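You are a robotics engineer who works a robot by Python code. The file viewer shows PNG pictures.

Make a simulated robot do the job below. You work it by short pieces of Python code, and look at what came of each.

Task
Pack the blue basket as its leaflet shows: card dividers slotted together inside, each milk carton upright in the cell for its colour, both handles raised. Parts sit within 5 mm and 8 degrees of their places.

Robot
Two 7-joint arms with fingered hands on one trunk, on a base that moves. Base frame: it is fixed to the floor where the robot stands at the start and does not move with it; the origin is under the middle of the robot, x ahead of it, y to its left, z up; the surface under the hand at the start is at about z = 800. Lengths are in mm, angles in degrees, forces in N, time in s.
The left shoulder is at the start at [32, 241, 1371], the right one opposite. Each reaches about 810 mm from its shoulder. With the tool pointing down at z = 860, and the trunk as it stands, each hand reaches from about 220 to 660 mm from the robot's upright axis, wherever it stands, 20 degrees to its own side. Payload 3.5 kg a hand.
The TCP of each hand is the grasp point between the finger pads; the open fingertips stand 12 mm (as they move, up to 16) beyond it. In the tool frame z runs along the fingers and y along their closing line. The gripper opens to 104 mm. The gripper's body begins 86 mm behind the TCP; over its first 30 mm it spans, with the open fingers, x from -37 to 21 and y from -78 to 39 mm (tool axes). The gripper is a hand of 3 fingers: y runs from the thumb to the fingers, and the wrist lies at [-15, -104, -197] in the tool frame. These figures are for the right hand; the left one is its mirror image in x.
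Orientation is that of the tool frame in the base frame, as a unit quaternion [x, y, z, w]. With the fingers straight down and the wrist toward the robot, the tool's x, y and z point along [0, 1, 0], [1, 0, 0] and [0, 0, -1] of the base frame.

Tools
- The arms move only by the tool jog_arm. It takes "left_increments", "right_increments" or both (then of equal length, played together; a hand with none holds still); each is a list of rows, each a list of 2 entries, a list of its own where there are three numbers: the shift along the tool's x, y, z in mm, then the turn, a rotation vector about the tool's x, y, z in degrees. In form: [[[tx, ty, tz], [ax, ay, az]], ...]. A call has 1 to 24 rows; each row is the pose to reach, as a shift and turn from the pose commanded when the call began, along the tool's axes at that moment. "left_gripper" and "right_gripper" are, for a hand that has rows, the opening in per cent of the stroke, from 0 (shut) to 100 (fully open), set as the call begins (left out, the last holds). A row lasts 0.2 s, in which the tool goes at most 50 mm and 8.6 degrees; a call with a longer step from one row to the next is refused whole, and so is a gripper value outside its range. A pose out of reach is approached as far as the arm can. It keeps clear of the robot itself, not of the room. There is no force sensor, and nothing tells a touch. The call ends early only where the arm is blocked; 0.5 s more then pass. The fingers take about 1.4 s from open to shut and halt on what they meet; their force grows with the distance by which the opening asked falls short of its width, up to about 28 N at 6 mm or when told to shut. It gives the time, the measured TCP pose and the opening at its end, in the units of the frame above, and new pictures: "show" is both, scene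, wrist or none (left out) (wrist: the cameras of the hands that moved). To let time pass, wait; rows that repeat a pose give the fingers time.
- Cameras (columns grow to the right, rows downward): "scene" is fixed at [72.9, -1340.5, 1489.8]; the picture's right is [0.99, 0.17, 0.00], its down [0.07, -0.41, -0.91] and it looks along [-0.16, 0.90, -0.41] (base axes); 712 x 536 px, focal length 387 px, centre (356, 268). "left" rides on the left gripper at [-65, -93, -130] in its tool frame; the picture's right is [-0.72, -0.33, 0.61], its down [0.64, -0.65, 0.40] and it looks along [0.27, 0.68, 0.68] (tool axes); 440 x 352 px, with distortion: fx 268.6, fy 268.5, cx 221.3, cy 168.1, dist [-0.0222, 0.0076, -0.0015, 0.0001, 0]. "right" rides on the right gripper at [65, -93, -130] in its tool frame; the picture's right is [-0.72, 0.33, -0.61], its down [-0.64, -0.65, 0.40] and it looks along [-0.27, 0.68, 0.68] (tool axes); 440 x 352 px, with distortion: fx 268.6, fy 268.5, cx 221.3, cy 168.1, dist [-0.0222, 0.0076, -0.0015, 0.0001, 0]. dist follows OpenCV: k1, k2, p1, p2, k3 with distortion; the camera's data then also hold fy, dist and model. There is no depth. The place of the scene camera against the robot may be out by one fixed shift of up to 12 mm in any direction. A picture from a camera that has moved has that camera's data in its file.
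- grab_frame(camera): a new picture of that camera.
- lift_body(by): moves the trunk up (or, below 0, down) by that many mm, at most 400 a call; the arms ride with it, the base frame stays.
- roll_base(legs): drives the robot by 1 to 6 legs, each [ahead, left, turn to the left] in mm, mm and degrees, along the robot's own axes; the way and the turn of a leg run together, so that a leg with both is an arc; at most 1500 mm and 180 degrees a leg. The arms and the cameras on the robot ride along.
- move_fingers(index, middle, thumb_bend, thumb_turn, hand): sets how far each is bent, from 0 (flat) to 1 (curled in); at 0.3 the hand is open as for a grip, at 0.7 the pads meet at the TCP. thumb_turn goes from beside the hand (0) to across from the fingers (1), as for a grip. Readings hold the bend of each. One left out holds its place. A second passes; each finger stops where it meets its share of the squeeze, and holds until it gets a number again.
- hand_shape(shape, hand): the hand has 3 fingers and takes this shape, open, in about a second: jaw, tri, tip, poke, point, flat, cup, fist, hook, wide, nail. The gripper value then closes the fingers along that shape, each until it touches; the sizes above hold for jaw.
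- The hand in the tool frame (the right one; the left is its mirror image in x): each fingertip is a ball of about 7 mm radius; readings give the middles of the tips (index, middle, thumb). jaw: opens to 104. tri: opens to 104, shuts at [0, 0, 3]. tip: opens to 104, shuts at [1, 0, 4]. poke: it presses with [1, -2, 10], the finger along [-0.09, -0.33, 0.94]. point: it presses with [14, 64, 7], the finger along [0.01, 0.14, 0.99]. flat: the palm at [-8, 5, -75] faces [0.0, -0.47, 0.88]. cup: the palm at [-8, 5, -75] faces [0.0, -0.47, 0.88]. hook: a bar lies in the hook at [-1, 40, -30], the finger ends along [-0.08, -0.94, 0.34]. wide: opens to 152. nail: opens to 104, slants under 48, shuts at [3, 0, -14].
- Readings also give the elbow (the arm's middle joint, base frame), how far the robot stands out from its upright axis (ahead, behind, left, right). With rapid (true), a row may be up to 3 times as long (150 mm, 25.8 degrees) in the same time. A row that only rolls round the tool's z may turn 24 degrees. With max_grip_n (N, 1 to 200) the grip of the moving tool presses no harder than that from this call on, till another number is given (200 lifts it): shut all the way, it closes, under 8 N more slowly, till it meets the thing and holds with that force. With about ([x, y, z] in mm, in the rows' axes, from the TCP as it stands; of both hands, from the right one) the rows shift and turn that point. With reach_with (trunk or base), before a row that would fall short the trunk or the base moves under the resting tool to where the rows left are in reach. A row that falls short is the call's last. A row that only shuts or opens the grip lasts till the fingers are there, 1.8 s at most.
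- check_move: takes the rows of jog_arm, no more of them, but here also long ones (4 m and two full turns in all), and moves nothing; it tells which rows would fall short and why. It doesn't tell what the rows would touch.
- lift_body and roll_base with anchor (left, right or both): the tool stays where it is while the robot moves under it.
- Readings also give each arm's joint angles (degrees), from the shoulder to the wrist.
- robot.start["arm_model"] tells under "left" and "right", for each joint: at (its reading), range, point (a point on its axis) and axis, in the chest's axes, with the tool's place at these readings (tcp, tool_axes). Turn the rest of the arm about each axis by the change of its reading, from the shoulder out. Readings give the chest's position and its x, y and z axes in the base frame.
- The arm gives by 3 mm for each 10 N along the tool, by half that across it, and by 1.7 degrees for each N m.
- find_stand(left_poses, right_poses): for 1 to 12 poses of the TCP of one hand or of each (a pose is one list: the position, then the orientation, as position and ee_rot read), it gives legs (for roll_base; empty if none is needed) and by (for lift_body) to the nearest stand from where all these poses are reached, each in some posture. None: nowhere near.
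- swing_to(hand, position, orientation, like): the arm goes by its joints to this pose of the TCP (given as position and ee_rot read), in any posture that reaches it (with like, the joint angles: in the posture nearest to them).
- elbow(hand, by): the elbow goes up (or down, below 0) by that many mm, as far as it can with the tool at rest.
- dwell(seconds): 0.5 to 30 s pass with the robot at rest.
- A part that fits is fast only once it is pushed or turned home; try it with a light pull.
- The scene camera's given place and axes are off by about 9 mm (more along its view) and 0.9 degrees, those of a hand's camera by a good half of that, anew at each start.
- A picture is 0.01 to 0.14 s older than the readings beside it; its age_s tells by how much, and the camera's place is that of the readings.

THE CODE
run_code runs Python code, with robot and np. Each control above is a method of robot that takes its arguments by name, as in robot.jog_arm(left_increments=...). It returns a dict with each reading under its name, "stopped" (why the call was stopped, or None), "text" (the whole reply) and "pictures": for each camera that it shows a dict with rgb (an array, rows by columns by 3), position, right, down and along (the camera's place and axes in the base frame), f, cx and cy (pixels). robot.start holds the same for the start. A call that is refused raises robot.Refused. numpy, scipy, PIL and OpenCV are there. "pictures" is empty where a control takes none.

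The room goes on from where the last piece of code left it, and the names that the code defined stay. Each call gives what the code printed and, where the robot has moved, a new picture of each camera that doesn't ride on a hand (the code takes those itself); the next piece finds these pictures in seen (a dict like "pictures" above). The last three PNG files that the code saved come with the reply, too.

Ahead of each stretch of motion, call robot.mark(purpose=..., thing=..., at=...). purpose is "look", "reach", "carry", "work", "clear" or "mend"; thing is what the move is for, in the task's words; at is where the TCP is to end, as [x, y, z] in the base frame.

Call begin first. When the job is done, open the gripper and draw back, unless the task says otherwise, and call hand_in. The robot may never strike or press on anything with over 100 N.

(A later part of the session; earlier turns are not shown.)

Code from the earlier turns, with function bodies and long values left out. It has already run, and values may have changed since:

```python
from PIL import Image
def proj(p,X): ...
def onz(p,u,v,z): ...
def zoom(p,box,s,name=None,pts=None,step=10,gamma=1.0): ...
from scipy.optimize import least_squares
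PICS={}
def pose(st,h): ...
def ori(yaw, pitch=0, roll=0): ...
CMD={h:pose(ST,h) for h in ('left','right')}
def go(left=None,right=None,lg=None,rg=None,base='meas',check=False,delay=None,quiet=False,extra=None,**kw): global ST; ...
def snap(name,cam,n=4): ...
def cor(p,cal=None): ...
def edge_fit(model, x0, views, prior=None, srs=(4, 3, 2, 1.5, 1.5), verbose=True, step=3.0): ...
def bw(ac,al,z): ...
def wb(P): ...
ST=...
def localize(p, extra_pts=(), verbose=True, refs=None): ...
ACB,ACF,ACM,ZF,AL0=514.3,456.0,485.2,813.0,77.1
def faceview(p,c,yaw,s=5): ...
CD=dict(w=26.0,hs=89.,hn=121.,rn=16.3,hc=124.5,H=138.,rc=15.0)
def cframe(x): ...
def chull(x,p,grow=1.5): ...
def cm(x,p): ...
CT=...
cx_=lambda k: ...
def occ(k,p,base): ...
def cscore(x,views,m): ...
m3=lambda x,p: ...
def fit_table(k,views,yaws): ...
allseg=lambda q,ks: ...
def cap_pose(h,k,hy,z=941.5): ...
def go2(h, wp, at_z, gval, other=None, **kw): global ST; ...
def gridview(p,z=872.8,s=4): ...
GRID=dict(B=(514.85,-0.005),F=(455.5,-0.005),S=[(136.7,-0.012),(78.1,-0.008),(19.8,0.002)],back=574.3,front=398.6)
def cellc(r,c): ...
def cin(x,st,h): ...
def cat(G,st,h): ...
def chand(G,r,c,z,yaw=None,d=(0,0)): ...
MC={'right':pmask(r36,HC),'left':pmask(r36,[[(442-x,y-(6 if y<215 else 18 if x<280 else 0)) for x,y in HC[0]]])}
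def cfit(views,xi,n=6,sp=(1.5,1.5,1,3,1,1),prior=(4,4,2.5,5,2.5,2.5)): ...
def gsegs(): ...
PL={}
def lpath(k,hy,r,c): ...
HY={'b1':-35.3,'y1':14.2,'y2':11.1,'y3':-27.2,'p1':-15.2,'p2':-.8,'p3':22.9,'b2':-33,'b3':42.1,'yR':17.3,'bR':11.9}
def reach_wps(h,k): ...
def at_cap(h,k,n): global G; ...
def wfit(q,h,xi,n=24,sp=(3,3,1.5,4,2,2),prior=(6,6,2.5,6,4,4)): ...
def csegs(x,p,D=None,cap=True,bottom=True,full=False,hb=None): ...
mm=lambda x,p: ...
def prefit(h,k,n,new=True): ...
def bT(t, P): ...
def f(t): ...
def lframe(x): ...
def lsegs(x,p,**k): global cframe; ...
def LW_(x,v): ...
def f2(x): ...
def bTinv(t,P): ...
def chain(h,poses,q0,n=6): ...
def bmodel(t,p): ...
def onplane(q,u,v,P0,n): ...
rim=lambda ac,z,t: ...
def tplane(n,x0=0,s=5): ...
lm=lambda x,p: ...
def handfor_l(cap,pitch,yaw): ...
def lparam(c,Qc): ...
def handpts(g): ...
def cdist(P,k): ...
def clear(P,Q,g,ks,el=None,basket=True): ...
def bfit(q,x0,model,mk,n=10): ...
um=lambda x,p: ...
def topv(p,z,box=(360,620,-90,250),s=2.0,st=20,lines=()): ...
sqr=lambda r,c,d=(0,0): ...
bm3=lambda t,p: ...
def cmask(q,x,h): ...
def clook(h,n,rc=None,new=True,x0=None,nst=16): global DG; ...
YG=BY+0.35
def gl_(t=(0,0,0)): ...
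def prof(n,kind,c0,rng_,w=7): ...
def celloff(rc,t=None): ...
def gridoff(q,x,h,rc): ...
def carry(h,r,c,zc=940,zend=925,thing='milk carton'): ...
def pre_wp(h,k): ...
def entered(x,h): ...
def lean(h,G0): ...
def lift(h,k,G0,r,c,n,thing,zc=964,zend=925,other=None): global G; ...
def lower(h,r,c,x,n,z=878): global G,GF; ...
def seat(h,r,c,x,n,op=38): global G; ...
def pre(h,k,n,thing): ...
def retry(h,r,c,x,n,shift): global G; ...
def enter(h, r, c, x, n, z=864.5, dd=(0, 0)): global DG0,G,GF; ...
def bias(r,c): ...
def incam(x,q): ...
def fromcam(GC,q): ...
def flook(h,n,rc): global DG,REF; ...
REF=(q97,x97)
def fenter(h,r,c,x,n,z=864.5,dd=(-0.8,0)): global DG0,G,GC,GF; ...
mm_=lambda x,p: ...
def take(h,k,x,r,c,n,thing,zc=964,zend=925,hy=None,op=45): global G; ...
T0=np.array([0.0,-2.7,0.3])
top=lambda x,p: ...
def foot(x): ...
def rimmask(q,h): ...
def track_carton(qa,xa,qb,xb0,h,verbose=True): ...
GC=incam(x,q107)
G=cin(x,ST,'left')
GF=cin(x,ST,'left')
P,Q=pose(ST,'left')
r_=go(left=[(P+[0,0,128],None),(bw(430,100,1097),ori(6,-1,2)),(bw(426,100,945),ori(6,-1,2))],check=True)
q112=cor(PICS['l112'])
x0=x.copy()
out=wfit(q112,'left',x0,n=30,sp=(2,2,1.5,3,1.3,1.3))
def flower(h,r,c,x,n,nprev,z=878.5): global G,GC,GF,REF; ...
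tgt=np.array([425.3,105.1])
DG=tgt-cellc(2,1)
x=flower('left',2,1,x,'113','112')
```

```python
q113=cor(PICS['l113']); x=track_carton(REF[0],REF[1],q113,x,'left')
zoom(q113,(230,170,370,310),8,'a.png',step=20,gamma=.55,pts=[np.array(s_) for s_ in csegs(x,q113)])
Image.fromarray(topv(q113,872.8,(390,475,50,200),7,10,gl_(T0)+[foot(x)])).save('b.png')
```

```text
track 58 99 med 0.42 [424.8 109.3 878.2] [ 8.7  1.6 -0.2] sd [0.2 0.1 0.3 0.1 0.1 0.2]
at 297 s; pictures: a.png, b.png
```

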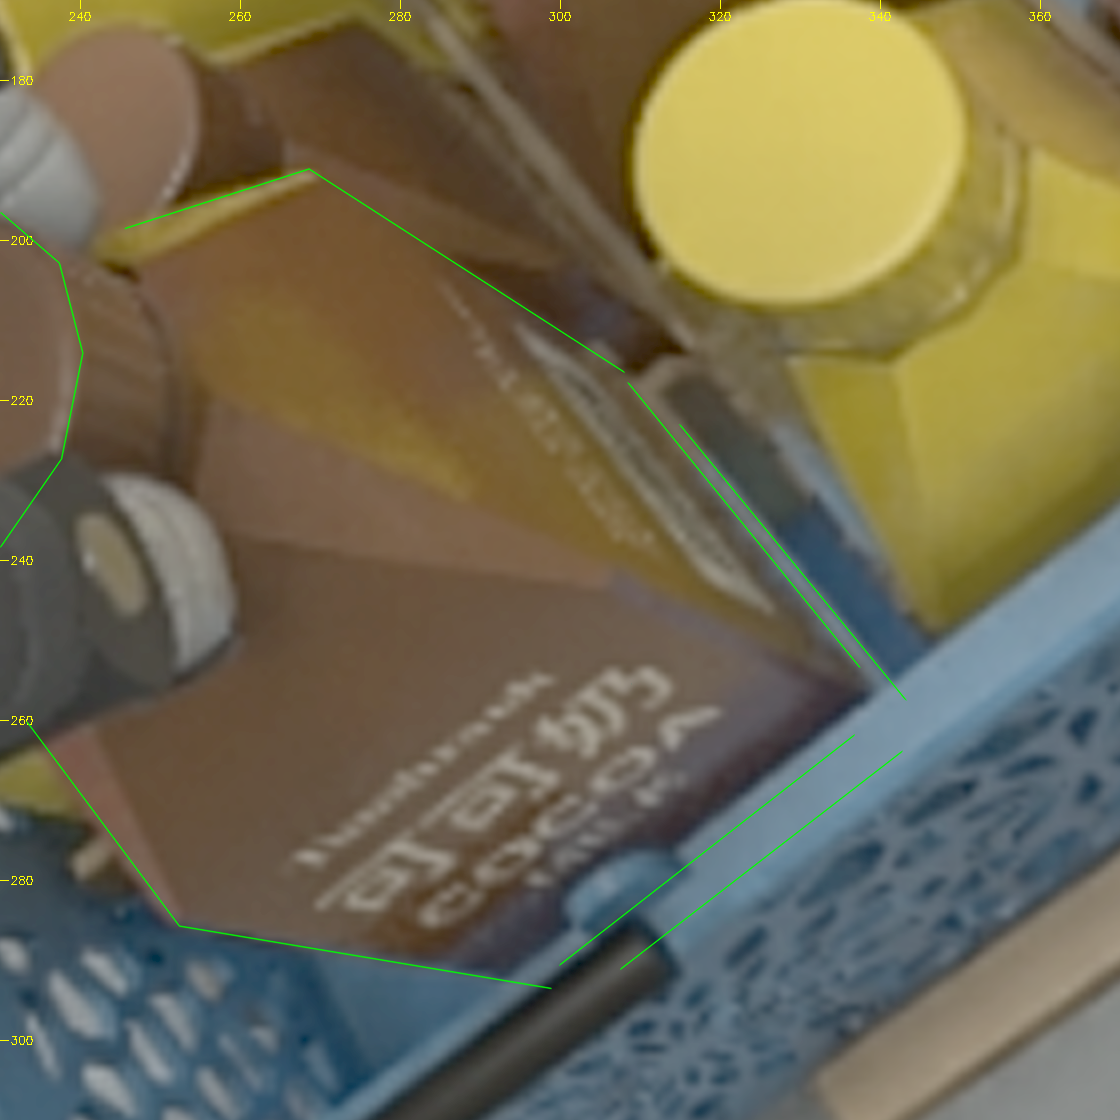

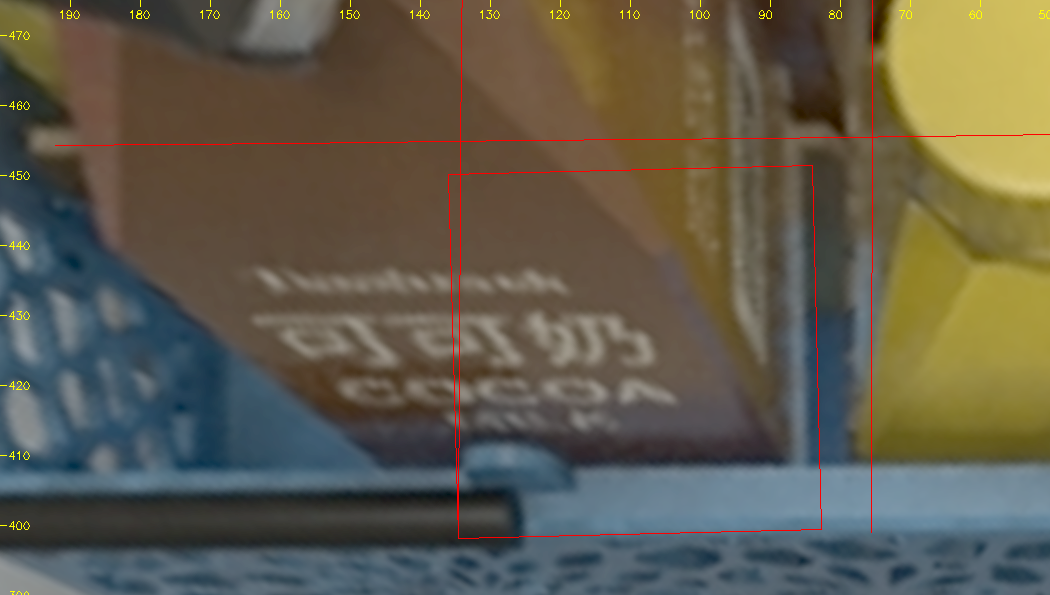

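```python
def nudge(h,x,tgt,z=877.8,ft=0.5):
    global GC,G
    GC=incam(x,cor(PICS[[k for k in PICS if k[0]==h[0]][-1]])); G=cin(x,ST,h)
    c,Qc=cframe(np.r_[bw(tgt[0],tgt[1],z),YG,np.array(x[4:])*(1-ft)]); Qh=Qc*G[1].inv()
    go(**{h:[(c-Qh.apply(G[0]),Qh)]},v=3,acc=5,w=1.5)
tgt=np.array([425.5,104.9]); nudge('left',x,tgt)
x=flook('left','114',(2,1)); print(wb(x[:3])[:2]-tgt)
```

```text
2 rows, clock 298.2
left [ 414.   152.9 1007.6] ypr [ 3.8 -0.2  2.4] gap 18.3 j [ 101.   21. -114.  118.   45.  -71.   98.] elb [ 238.  402. 1315.] dcmd [ 0.6  3.1 -0.2]
loc l114 49 [-0.77, 1.39, -1.53, 0.03, 0.07, 0.06] med 0.05
track 53 102 med 0.47 [425.3 106.1 877.5] [7.4 1.5 0.3] sd [0.2 0.1 0.3 0.1 0.1 0.2]
grid [50, 50, 49, 41, 41, 41, 40, 40, 38] [-1.4 -2.6 -1.1] cell offset [-0.8 -1.5]
rigid [425.6 105.2 877.3] [7.7 1.  0.2] | OFF [ 0.2 -0.5] gap 18.3
[-0.2  1.2]
at 298 s; pictures: scene, a.png
```

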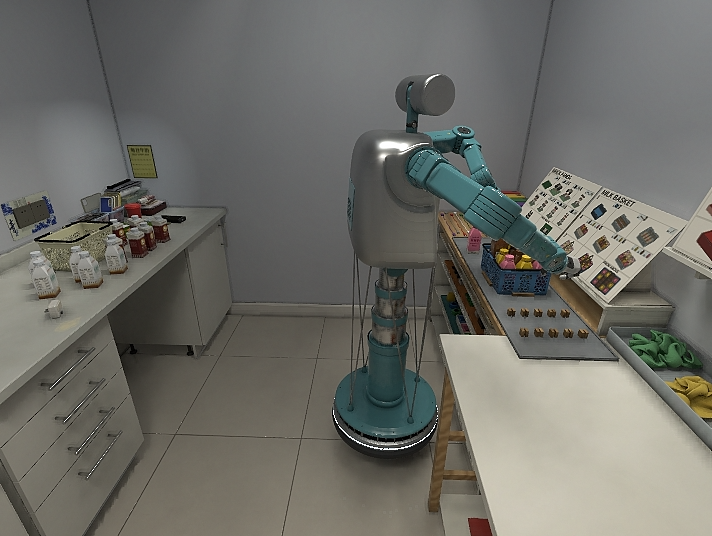

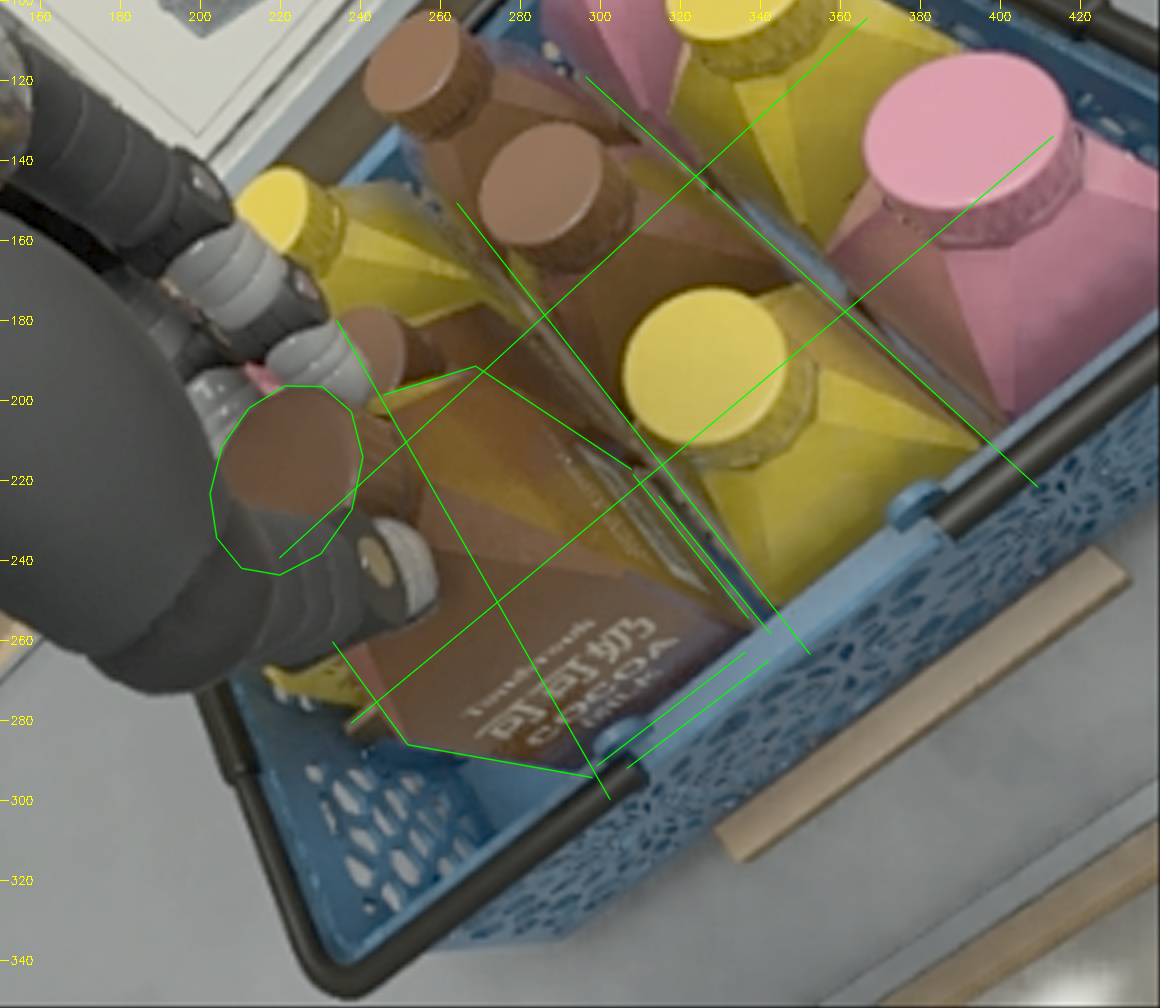

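```python
import inspect
print(x,tgt,DG,cellc(2,1))
```

```text
[408.5 158.9 877.5   7.4   1.5   0.3] [425.5 104.9] [-0.8 -1.5] (425.775375, 107.981)
at 298 s; pictures: none, as the robot has not moved
```

```python
robot.mark(purpose='carry',thing='brown milk carton',at=chand(G,2,1,ZF)[0].tolist())
DG=np.array([426.1,104.6])-cellc(2,1); x=fenter('left',2,1,x,'115',z=867.5)
print(wb(pose(ST,'left')[0])-wb(CMD['left'][0]),ST['stopped'],entered(x,'left'))
```

```text
shift [ 0.  -1.5]
2 rows, clock 298.9
left [412.7 151.4 996.8] ypr [ 3.8 -0.2  2.4] gap 18.3 j [  99.   20. -115.  117.   44.  -71.   99.] elb [ 243.  398. 1307.] dcmd [-1.   3.1 -1. ]
loc l115 48 [-0.95, 1.19, -2.63, 0.02, 0.09, 0.14] med 0.06
track 45 99 med 0.39 [424.9 104.5 868.5] [7.5 1.4 0.5] sd [0.2 0.1 0.3 0.1 0.1 0.2]
grid [51, 50, 50, 44, 44, 43, 43, 42, 42] [ 1.6 -2.6 -1.2] cell offset [ 2.2 -1.4]
rigid [425.  104.6 868.6] [7.4 1.5 0.3] | OFF [-3.1 -2.1] gap 18.3
[-0.6  3.2 -1. ] None False
at 299 s; pictures: scene, a.png
```

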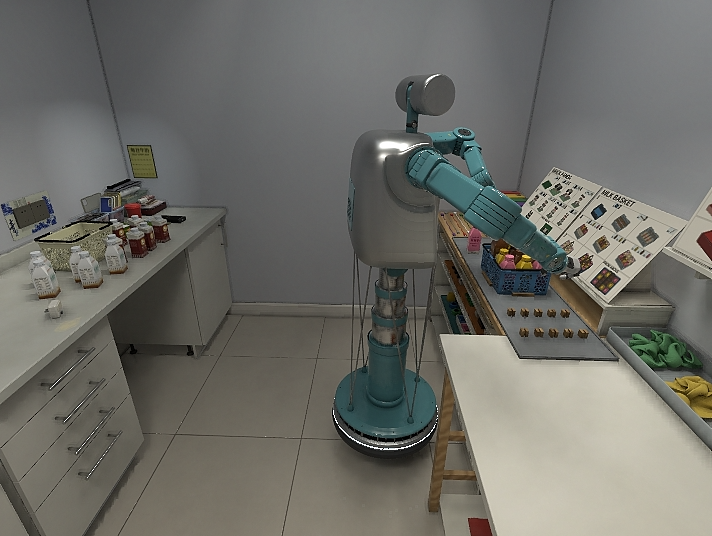

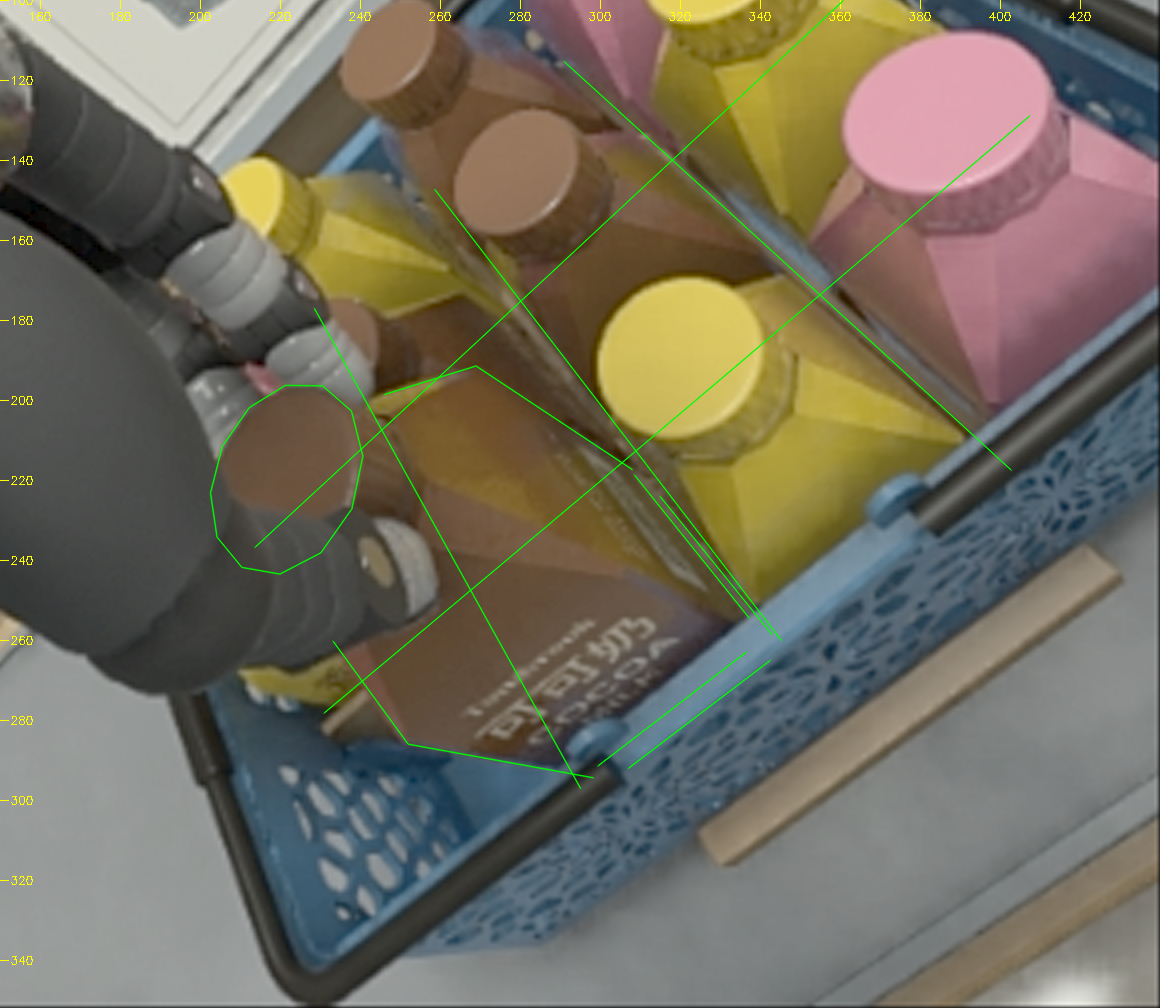

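```python
GF=cin(x,ST,'left'); DG0=tgt-cellc(2,1); DG=DG0.copy(); seat('left',2,1,x,'116')
```

```text
6 rows, clock 300.4
left [413.6 153.7 944.3] ypr [ 3.7 -1.1  0.7] gap 18.3 j [  93.   20. -119.  113.   34.  -67.  103.] elb [ 240.  399. 1269.] dcmd [0.2 1.9 2.4]
grip left gap 41.6 [[-6.0, 26.8, 3.9], [9.9, 29.9, 2.3], [0.1, -28.3, 2.5]] [411.9, 154.9, 943.2] 302.0 None
loc l116 40 [-0.93, 0.57, -0.88, 0.01, 0.12, 0.05] med 0.09
seated [425.2 103.3 816.5] 8.2 cell [425.5 104.9] gap before 18.3
at 302 s; pictures: scene, c.png
```

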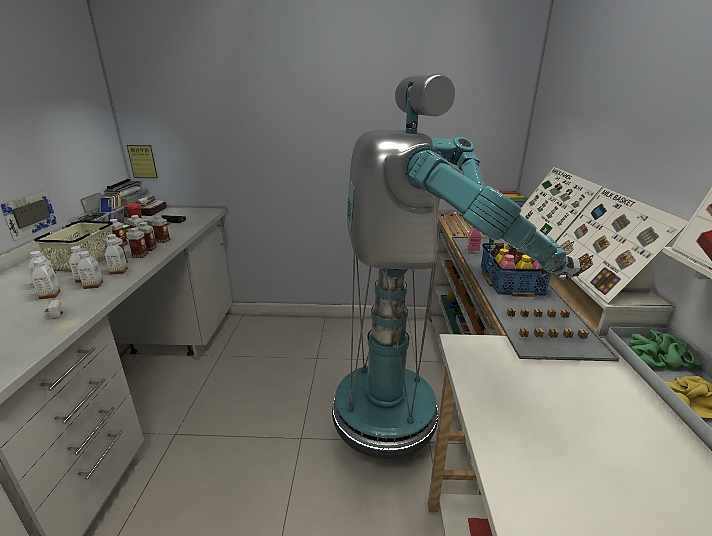

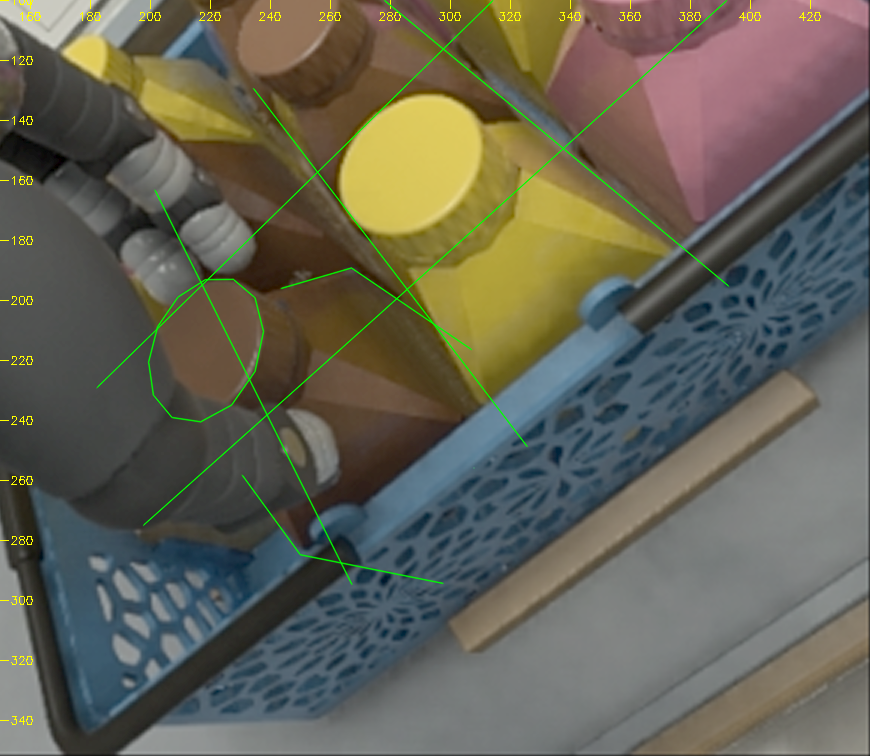

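```python
for k,v in PL.items(): print(k,wb(v[:3]),round(v[3],1))
print(CD,CT['p2'],HY['p2'])
wp,g=pre_wp('left','p2'); print(wp,g)
```

```text
(0, 3) [546.1  -9.1 813.7] 7.7
(0, 2) [548.8  51.7 813.3] 5.8
(0, 1) [548.9 111.7 811.8] 9.6
(0, 0) [545.5 163.9 814.1] 6.0
(1, 3) [487.5 -13.1 814.2] 9.0
(1, 2) [486.   46.1 813.8] 6.5
(1, 1) [484.7 104.8 812.2] 6.4
(1, 0) [485.6 165.9 814.7] 7.0
(2, 3) [427.8 -12.8 813.9] 4.8
(2, 2) [426.3  47.3 814.5] 6.5
(2, 1) [425.2 103.3 816.5] 8.2
{'w': 25.9, 'hs': 88.0, 'hn': 120.5, 'rn': 17.0, 'hc': 124.5, 'H': 136.4, 'rc': 15.3} [354, 424.6, 0] 0
[(array([411.9, 154.9, 963.2]), None, 25), (array([411.9, 154.9, 992. ]), None), (array([355.8, 412.3, 992. ]), Rotation.from_matrix(array([[ 0.,  1.,  0.],
                            [ 1.,  0.,  0.],
                            [ 0.,  0., -1.]]))), (array([353.7, 422.1, 968. ]), Rotation.from_matrix(array([[ 0.,  1.,  0.],
                            [ 1.,  0.,  0.],
                            [ 0.,  0., -1.]])), 25)] [353.7 422.1 941.5]
at 302 s; pictures: none, as the robot has not moved
```

```python
x=pre('left','p2','117','pink milk carton')
zoom(cor(snap('s117','scene')),(455,215,575,305),9,'b.png',step=20,gamma=.7)
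```

```text
10 rows, clock 304.5
left [356.1 423.5 966.7] ypr [-0.4  0.2 -0.2] gap 39.0 j [ 101.   71. -123.  116.   49.  -36.   51.] elb [  23.  545. 1288.] dcmd [-1.8  3.9  0.8]
localize: too few 0
p2 scores [103, 103, 102, 102, 101, 101] [354.4 423.2 808.4   0.6] was [354.  424.6 809.3   0. ]
at 305 s; pictures: scene, a.png, b.png
```

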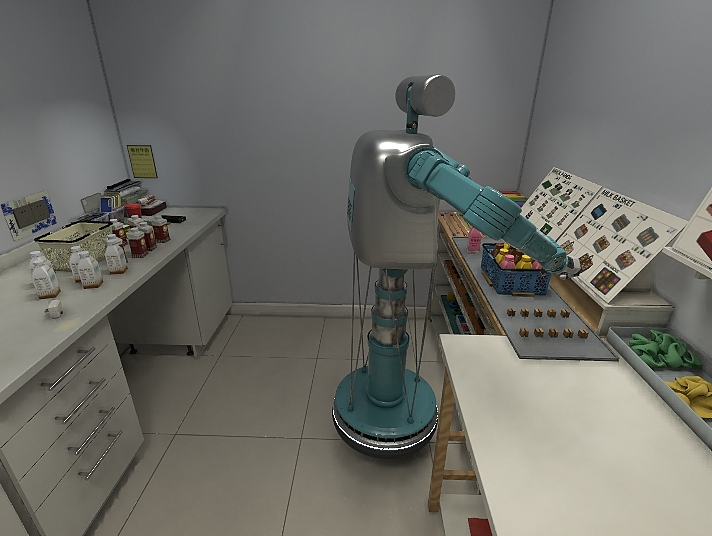

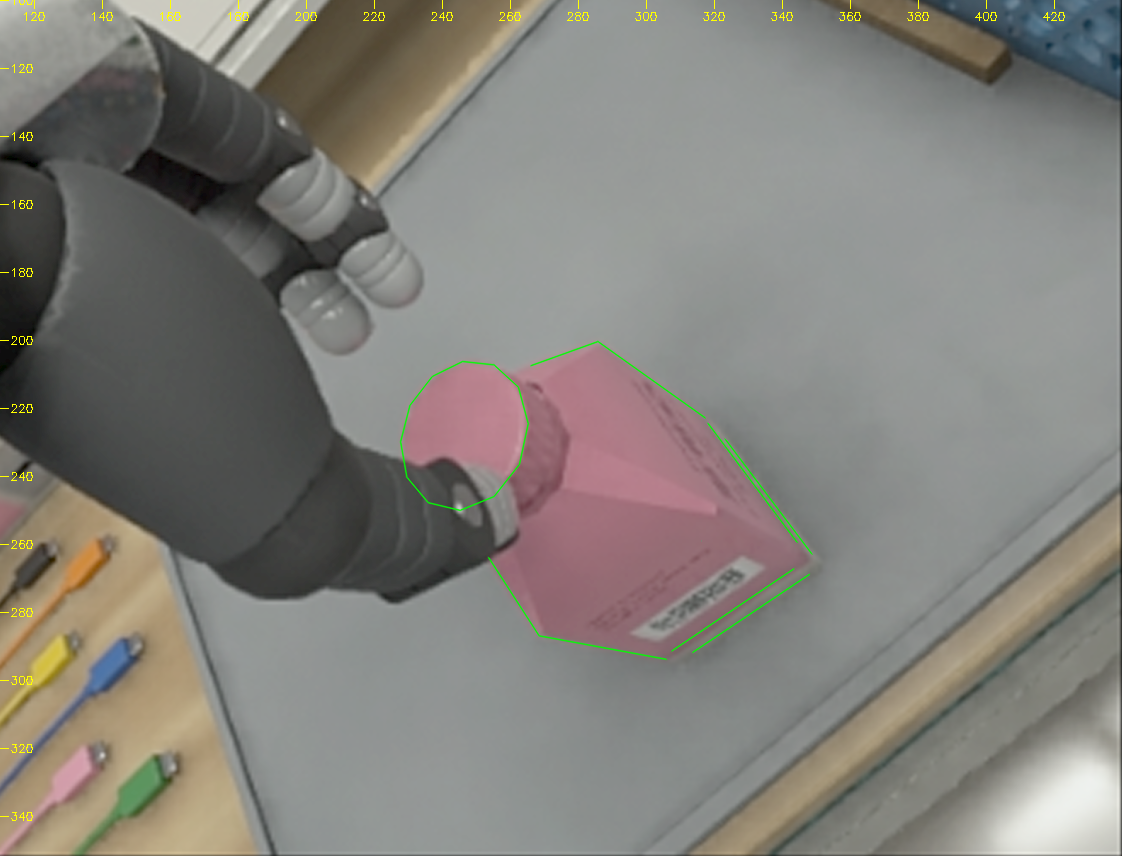

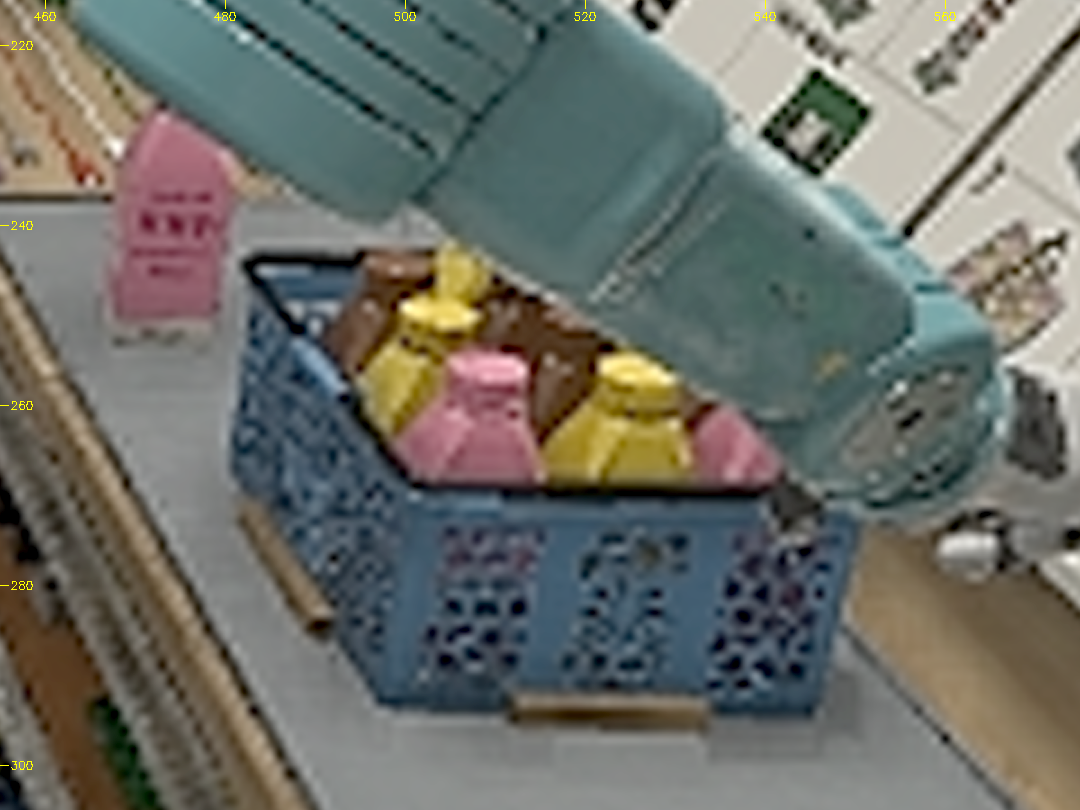

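```python
x=take('left','p2',x,2,0,'118','pink milk carton',zc=944,zend=929)
```

```text
3 rows, clock 305.6
left [354.6 419.7 940.7] ypr [0.6 0.3 0.2] gap 45.6 j [  95.   69. -122.  114.   41.  -35.   58.] elb [  35.  544. 1278.] dcmd [-1.3  2.2  1.6]
cap in hand before [ 3.5 -0.1  2.3]
grip left gap 22.1 [[-7.0, 13.1, 3.2], [11.5, 17.8, 4.4], [0.3, -22.0, 2.7]] [354.8, 419.7, 940.9] 307.2 None
11 rows, clock 309.9
left [ 408.6  214.7 1060.3] ypr [ 6.6 -1.4  1.8] gap 19.6 j [ 106.   35. -111.  125.   50.  -71.   91.] elb [ 187.  455. 1336.] dcmd [ 0.6  2.  -0.1]
loc l118 63 [-0.39, 2.47, -1.78, 0.03, 0.02, 0.11] med 0.08
scores [93, 82, 73, 73, 71, 70] expected [430.2 163.3 927.9] [ 7.8  0.1 -0.4]
grid [59, 58, 58, 57, 57, 57, 31, 29, 28] [ 3.2 -1.1  0.8] cell offset [ 2.1 -2. ]
carton bottom [433.4 168.  931.8] yaw 8.9 tilt [3.23, -2.67] cap in hand [ 0.  -5.9 -1.3] gap 19.6 OFF CELL [5.7 2.7]
at 310 s; pictures: scene, a.png
```

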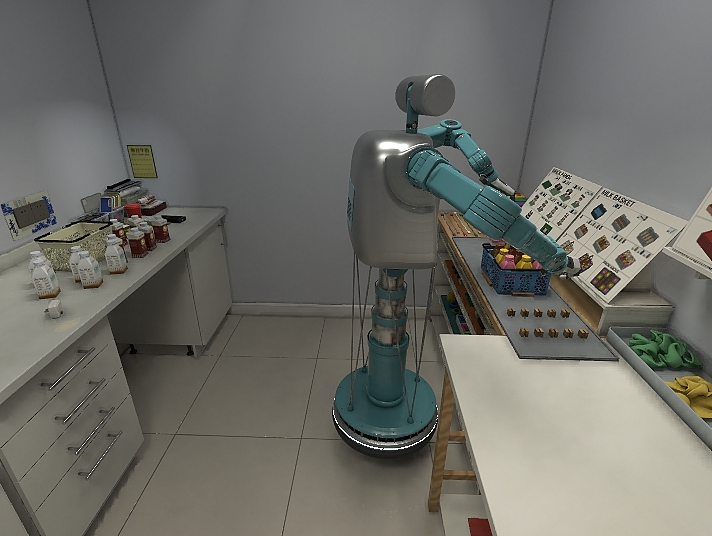

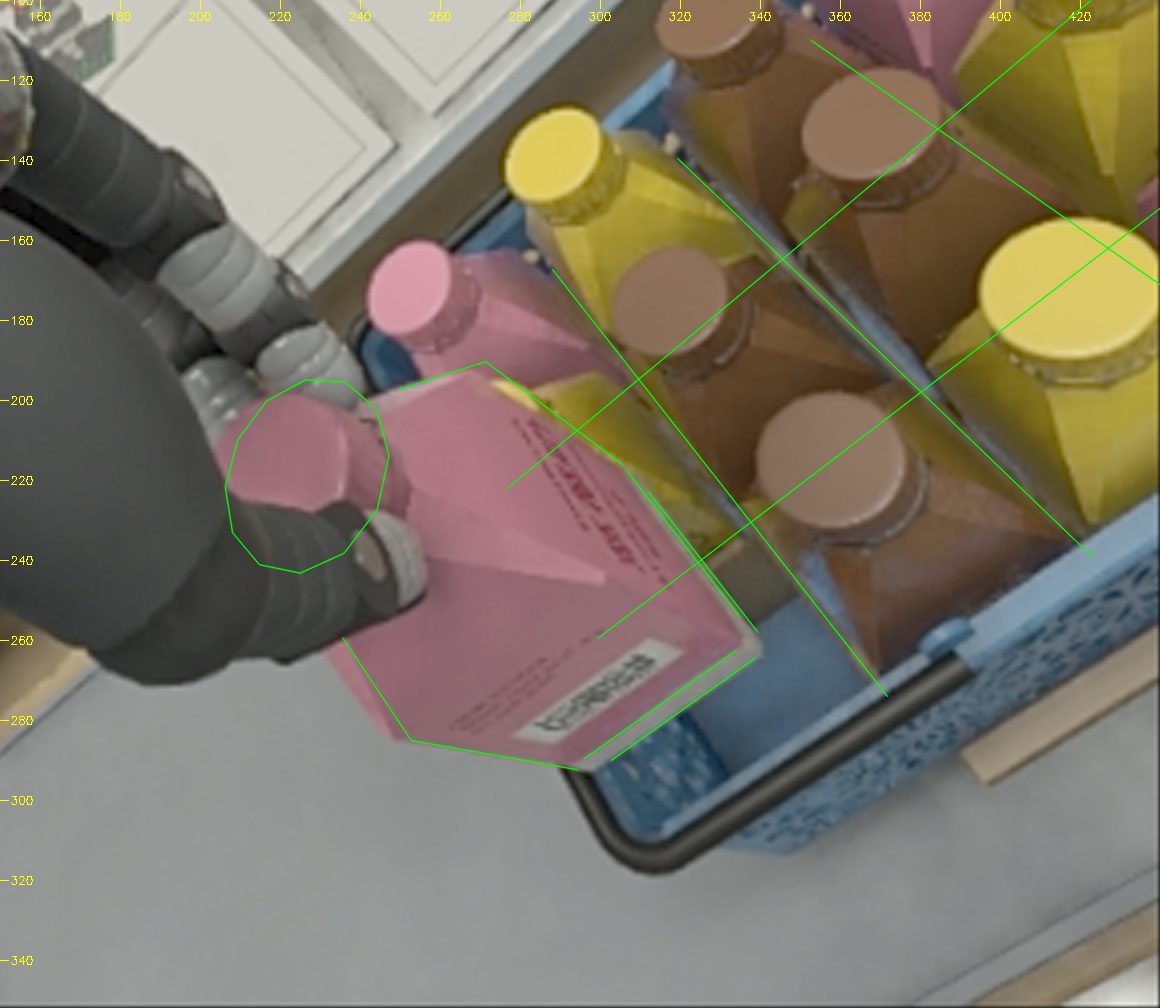

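```python
q=localize(PICS['l118']); xi=cat(G,ST,'left')
out=wfit(q,'left',xi,n=50,sp=(3,3,1.5,5,3.5,3.5))
for o in out[:8]: print(int(o[0]),wb(o[1][:3]),o[1][3:].round(1))
x=clook('left','118',(2,0),new=False,x0=out[0][1],nst=2)
```

```text
loc l118 63 [-0.39, 2.47, -1.78, 0.03, 0.02, 0.11] med 0.08
96 [433.4 168.2 931.8] [ 8.9  3.3 -2.5]
92 [433.3 168.  932.1] [ 8.7  3.3 -2.7]
92 [433.3 168.  932.1] [ 8.7  3.3 -2.6]
87 [435.1 169.5 926.6] [ 9.4  2.6 -2.6]
81 [434.6 168.7 927.7] [ 8.2  2.5 -2.9]
81 [407.2 166.6 934. ] [ 8.5  1.5 10.9]
75 [428.6 161.1 933.8] [ 7.8  0.7 -1.8]
75 [430.2 169.1 926. ] [8.5 2.6 0.5]
loc l118 63 [-0.39, 2.47, -1.78, 0.03, 0.02, 0.11] med 0.08
scores [94, 94, 93, 93, 93, 92] expected [433.4 168.2 931.8] [ 8.9  3.3 -2.5]
grid [59, 58, 58, 57, 57, 57, 31, 29, 28] [ 3.2 -1.1  0.8] cell offset [ 2.1 -2. ]
carton bottom [433.4 168.  931.7] yaw 8.9 tilt [3.22, -2.63] cap in hand [ 0.1 -5.8 -1.2] gap 19.6 OFF CELL [5.7 2.8]
at 310 s; pictures: a.png
```

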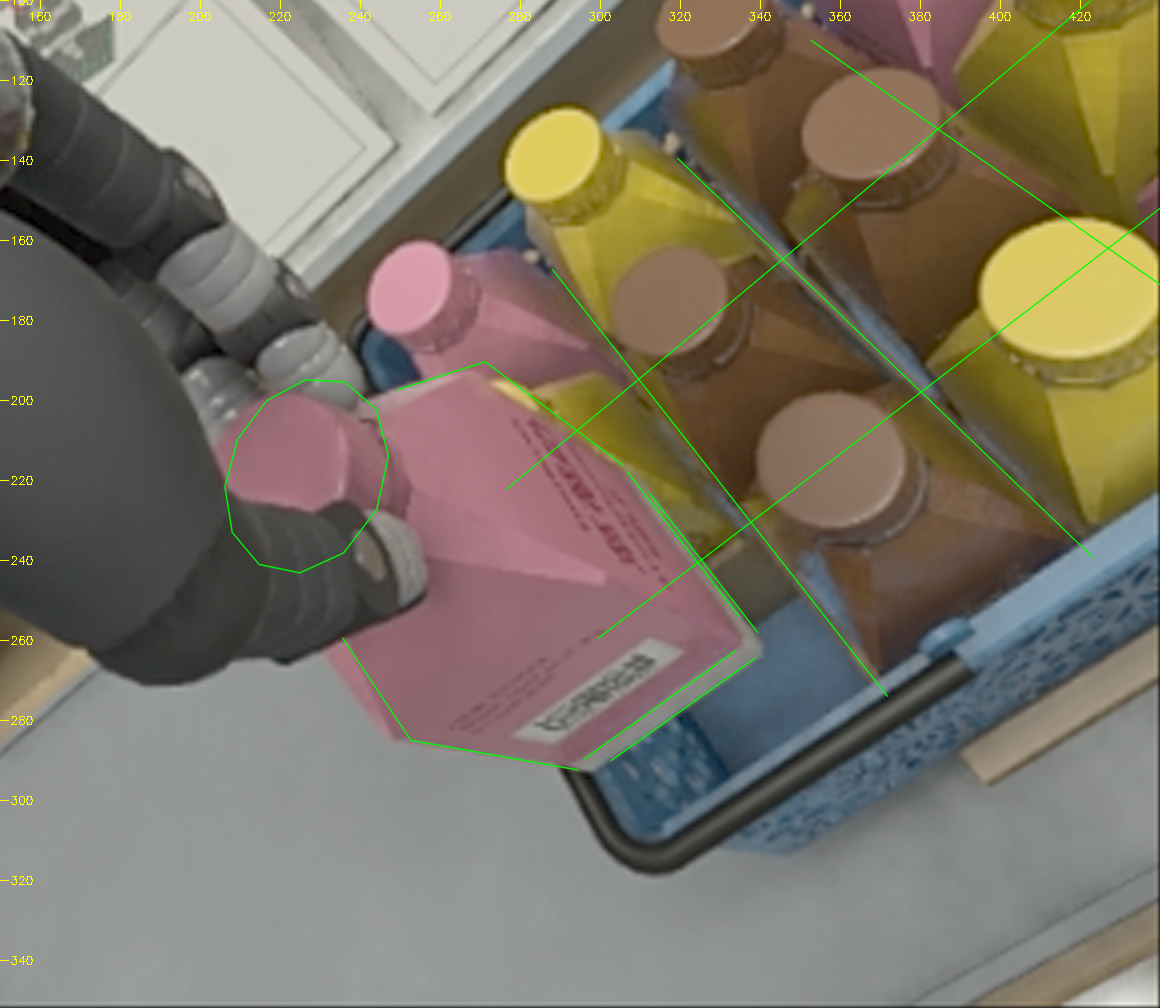

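```python
w=CD['w']
Ls=np.array([[-w,w,88],[w,-w,88],[-w,-w,88],[-w,-w,0],[-w,w,0]]); Us=np.array([[393,737],[472,370],[604,580],[762,652],[590,770]])/4+[150,100]-0.4
def f(y):
    c,Qy=cframe(y); return np.r_[(proj(q,c+Qy.apply(Ls))-Us).ravel(),(y-xi)/[6,6,1.5,6,5,5]]
s=least_squares(f,xi); print(wb(s.x[:3]),s.x[3:],s.fun.round(1))
x=clook('left','118',(2,0),new=False,x0=s.x,nst=2)
```

```text
[436.9 170.5 926.8] [ 7.2  0.9 -1.9] [-1.   0.5 -0.3 -0.4  0.8 -0.2  0.7 -0.2 -0.2  0.1  0.9  1.3 -0.8 -0.1  0.2 -0.3]
loc l118 63 [-0.39, 2.47, -1.78, 0.03, 0.02, 0.11] med 0.08
scores [127, 127, 127, 127, 126, 78] expected [436.9 170.5 926.8] [ 7.2  0.9 -1.9]
grid [59, 58, 58, 57, 57, 57, 31, 29, 28] [ 3.2 -1.1  0.8] cell offset [ 2.1 -2. ]
carton bottom [433.8 168.6 929.3] yaw 8.4 tilt [0.44, -1.09] cap in hand [ 6.5 -1.3  1.2] gap 19.6 OFF CELL [6.1 3.4]
at 310 s; pictures: a.png
```

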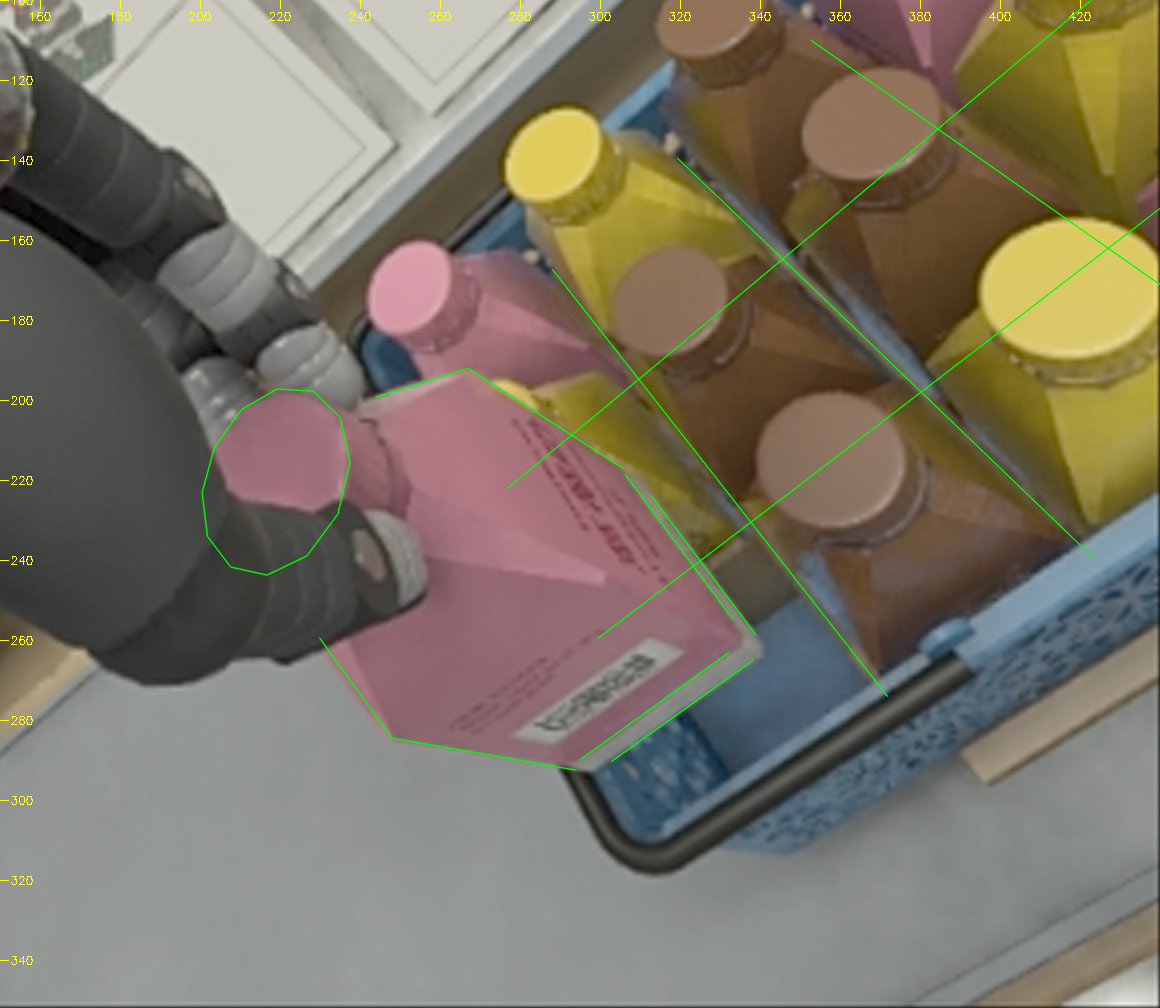

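```python
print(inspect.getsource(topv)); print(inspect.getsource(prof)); print(GRID, cellc(2,0))
topv(q,872.8,(385,475,95,205),8,10,[]).save('b.png') if False else None
# cap circles
def capfit(q,ac,al,z=949.5):
    th=np.radians(np.arange(0,361,20))
    def m(y,p):
        P=[np.array([y[0]+CD['rc']*np.cos(t),y[1]+CD['rc']*np.sin(t),y[2]]) for t in th]; return [(P[i],P[i+1]) for i in range(len(P)-1)]
    y=edge_fit(m,bw(ac,al,z),[(q,MC['left'])],prior=[4,4,6],srs=(4,2,1.5,1),verbose=False,step=1); return y,m(y,q)
segs=[]
for rc in [(2,1),(2,2),(1,1),(1,2),(0,0),(0,1)]:
    c_=wb(PL[rc][:3]); y,s_=capfit(q,c_[0],c_[1]); segs+=s_; print(rc,wb(y),'ray at 949.5',wb(onz(q,proj(q,y)[0],949.5)),'placed',c_)
zoom(q,(220,80,440,320),4,'a.png',step=20,gamma=.6,pts=[np.array(s_) for s_ in segs])
```

```text
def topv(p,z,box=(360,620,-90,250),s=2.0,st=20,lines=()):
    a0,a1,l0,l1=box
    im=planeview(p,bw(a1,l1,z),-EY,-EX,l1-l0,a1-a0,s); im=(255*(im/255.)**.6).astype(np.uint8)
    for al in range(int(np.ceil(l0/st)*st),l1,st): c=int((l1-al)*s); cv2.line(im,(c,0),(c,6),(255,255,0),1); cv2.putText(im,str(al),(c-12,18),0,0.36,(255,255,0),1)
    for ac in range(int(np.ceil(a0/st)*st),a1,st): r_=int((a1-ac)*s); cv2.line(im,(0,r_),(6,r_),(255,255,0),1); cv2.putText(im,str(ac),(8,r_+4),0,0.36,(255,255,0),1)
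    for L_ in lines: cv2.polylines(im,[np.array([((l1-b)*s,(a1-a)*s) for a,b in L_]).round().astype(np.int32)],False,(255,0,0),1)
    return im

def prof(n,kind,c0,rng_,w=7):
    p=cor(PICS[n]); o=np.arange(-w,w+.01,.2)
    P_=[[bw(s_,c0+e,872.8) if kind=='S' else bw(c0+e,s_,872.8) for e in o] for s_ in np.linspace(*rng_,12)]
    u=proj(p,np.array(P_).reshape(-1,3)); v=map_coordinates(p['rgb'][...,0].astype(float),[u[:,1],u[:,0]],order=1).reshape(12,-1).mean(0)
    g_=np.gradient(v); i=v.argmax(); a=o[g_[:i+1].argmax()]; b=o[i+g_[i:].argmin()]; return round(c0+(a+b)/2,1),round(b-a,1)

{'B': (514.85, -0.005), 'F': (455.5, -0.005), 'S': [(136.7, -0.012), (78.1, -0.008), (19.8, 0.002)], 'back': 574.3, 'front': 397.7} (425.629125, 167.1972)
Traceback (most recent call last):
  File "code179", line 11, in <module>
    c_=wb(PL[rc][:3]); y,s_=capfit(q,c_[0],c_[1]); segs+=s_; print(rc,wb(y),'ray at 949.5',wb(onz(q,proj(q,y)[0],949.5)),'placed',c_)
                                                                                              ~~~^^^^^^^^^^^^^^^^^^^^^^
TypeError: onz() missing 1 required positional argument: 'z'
at 310 s; pictures: none, as the robot has not moved
```

```python
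segs=[]
for rc in [(2,1),(2,2),(1,1),(1,2),(0,0),(0,1)]:
    c_=wb(PL[rc][:3]); y,s_=capfit(q,c_[0],c_[1]); segs+=s_; print(rc,wb(y),'ray at 949.5',wb(onz(q,*proj(q,y)[0],949.5)),'placed',c_)
zoom(q,(220,80,440,320),4,'a.png',step=20,gamma=.6,pts=[np.array(s_) for s_ in segs])
from PIL import Image
tg=np.array([424.7,164.2]); sq=lambda c,w=25.9:[(c[0]-w,c[1]-w),(c[0]-w,c[1]+w),(c[0]+w,c[1]+w),(c[0]+w,c[1]-w),(c[0]-w,c[1]-w)]
Image.fromarray(topv(q,872.8,(385,475,95,205),9,10,[sq(tg)])).save('b.png')
```

```text
(2, 1) [429.  104.6 946.8] ray at 949.5 [427.9 104.5 949.5] placed [425.2 103.3 816.5]
(2, 2) [426.1  47.6 951.4] ray at 949.5 [426.8  47.2 949.5] placed [426.3  47.3 814.5]
(1, 1) [483.9 108.2 950.2] ray at 949.5 [484.3 108.3 949.5] placed [484.7 104.8 812.2]
(1, 2) [485.9  45.7 950.1] ray at 949.5 [486.3  45.6 949.5] placed [486.   46.1 813.8]
(0, 0) [543.5 163.1 952.7] ray at 949.5 [546.4 164.  949.5] placed [545.5 163.9 814.1]
(0, 1) [544.6 105.5 952.6] ray at 949.5 [547.3 105.6 949.5] placed [548.9 111.7 811.8]
at 310 s; pictures: a.png, b.png
```

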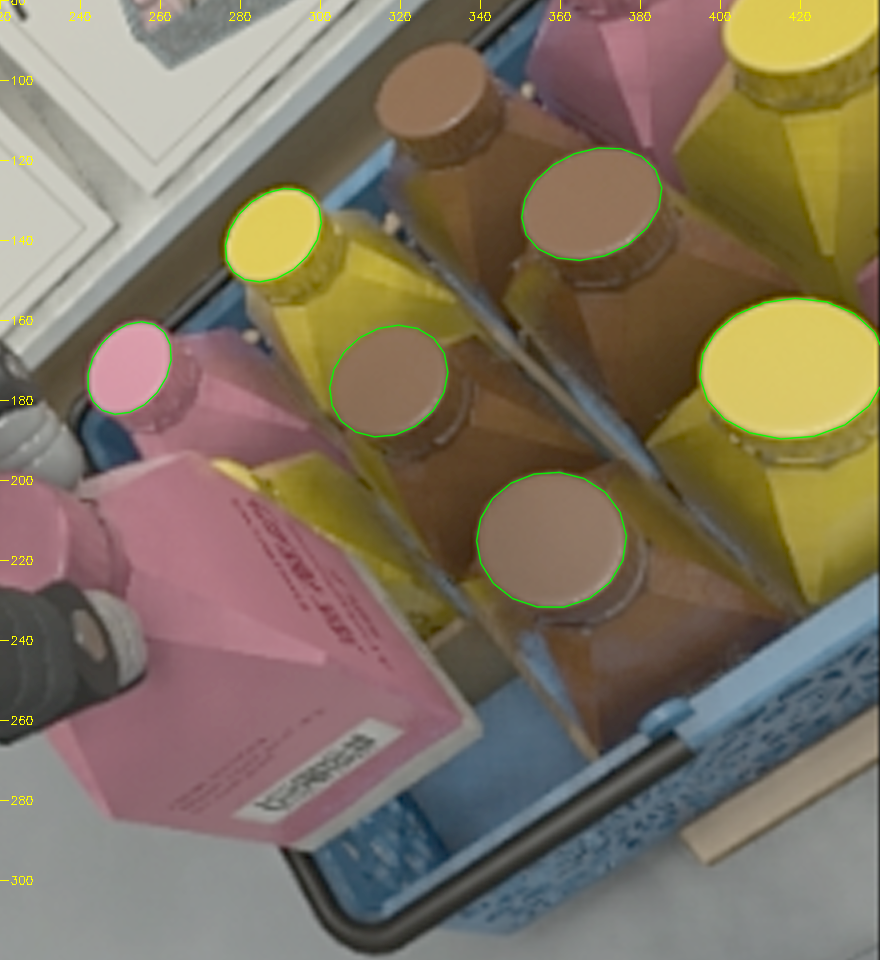

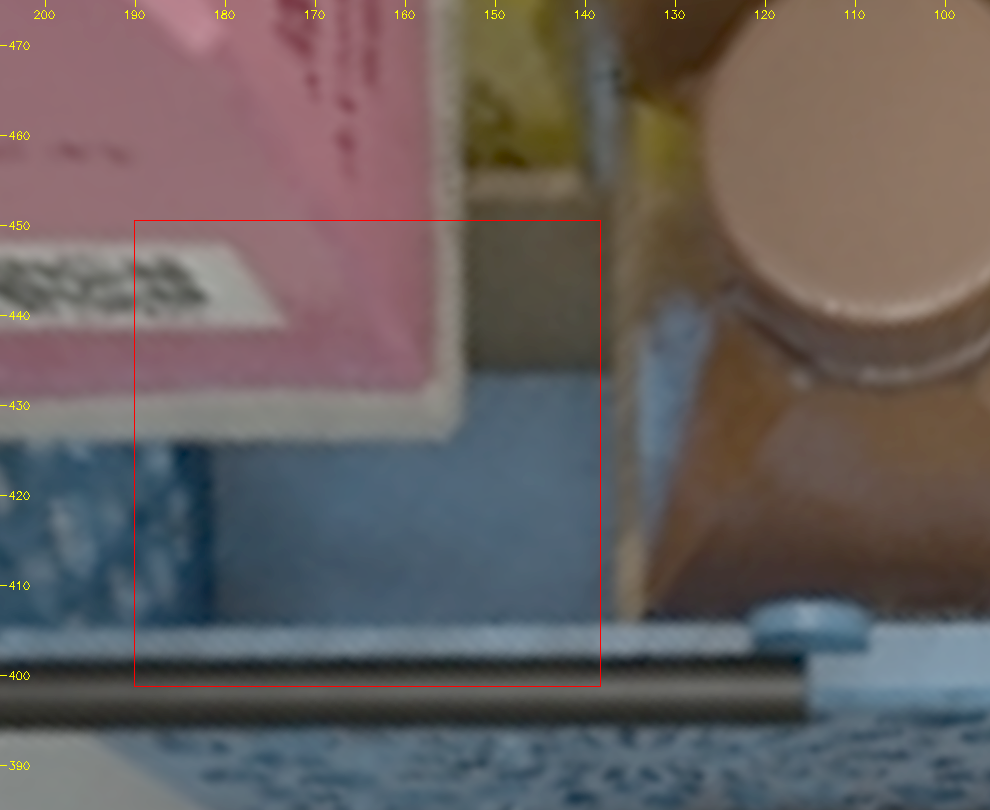

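```python
tgt=np.array([424.7,164.3]); DG=tgt-cellc(2,0)
x=flower('left',2,0,x,'119','118')
```

```text
9 rows, clock 312.2
left [ 401.7  210.5 1010. ] ypr [ 6.2 -0.1  1.3] gap 18.9 j [  99.   34. -113.  123.   43.  -70.   94.] elb [ 196.  453. 1302.] dcmd [-0.1  2.5  0.3]
loc l119 53 [-0.49, 0.51, -2.34, 0.01, 0.14, 0.03] med 0.07
track 21 84 med 0.82 [424.  161.9 878.1] [ 6.5 -0.8 -0.1] sd [0.4 0.2 0.6 0.4 0.1 0.3]
grid [43, 40, 40, 39, 37, 25, 21, 20, 19] [-1.2 -1.4  1.2] cell offset [-3.1 -2.7]
rigid [423.1 163.6 878.5] [8.  0.2 0.1] | OFF [ 1.4 -2.6] gap 18.9
at 312 s; pictures: scene, a.png
```

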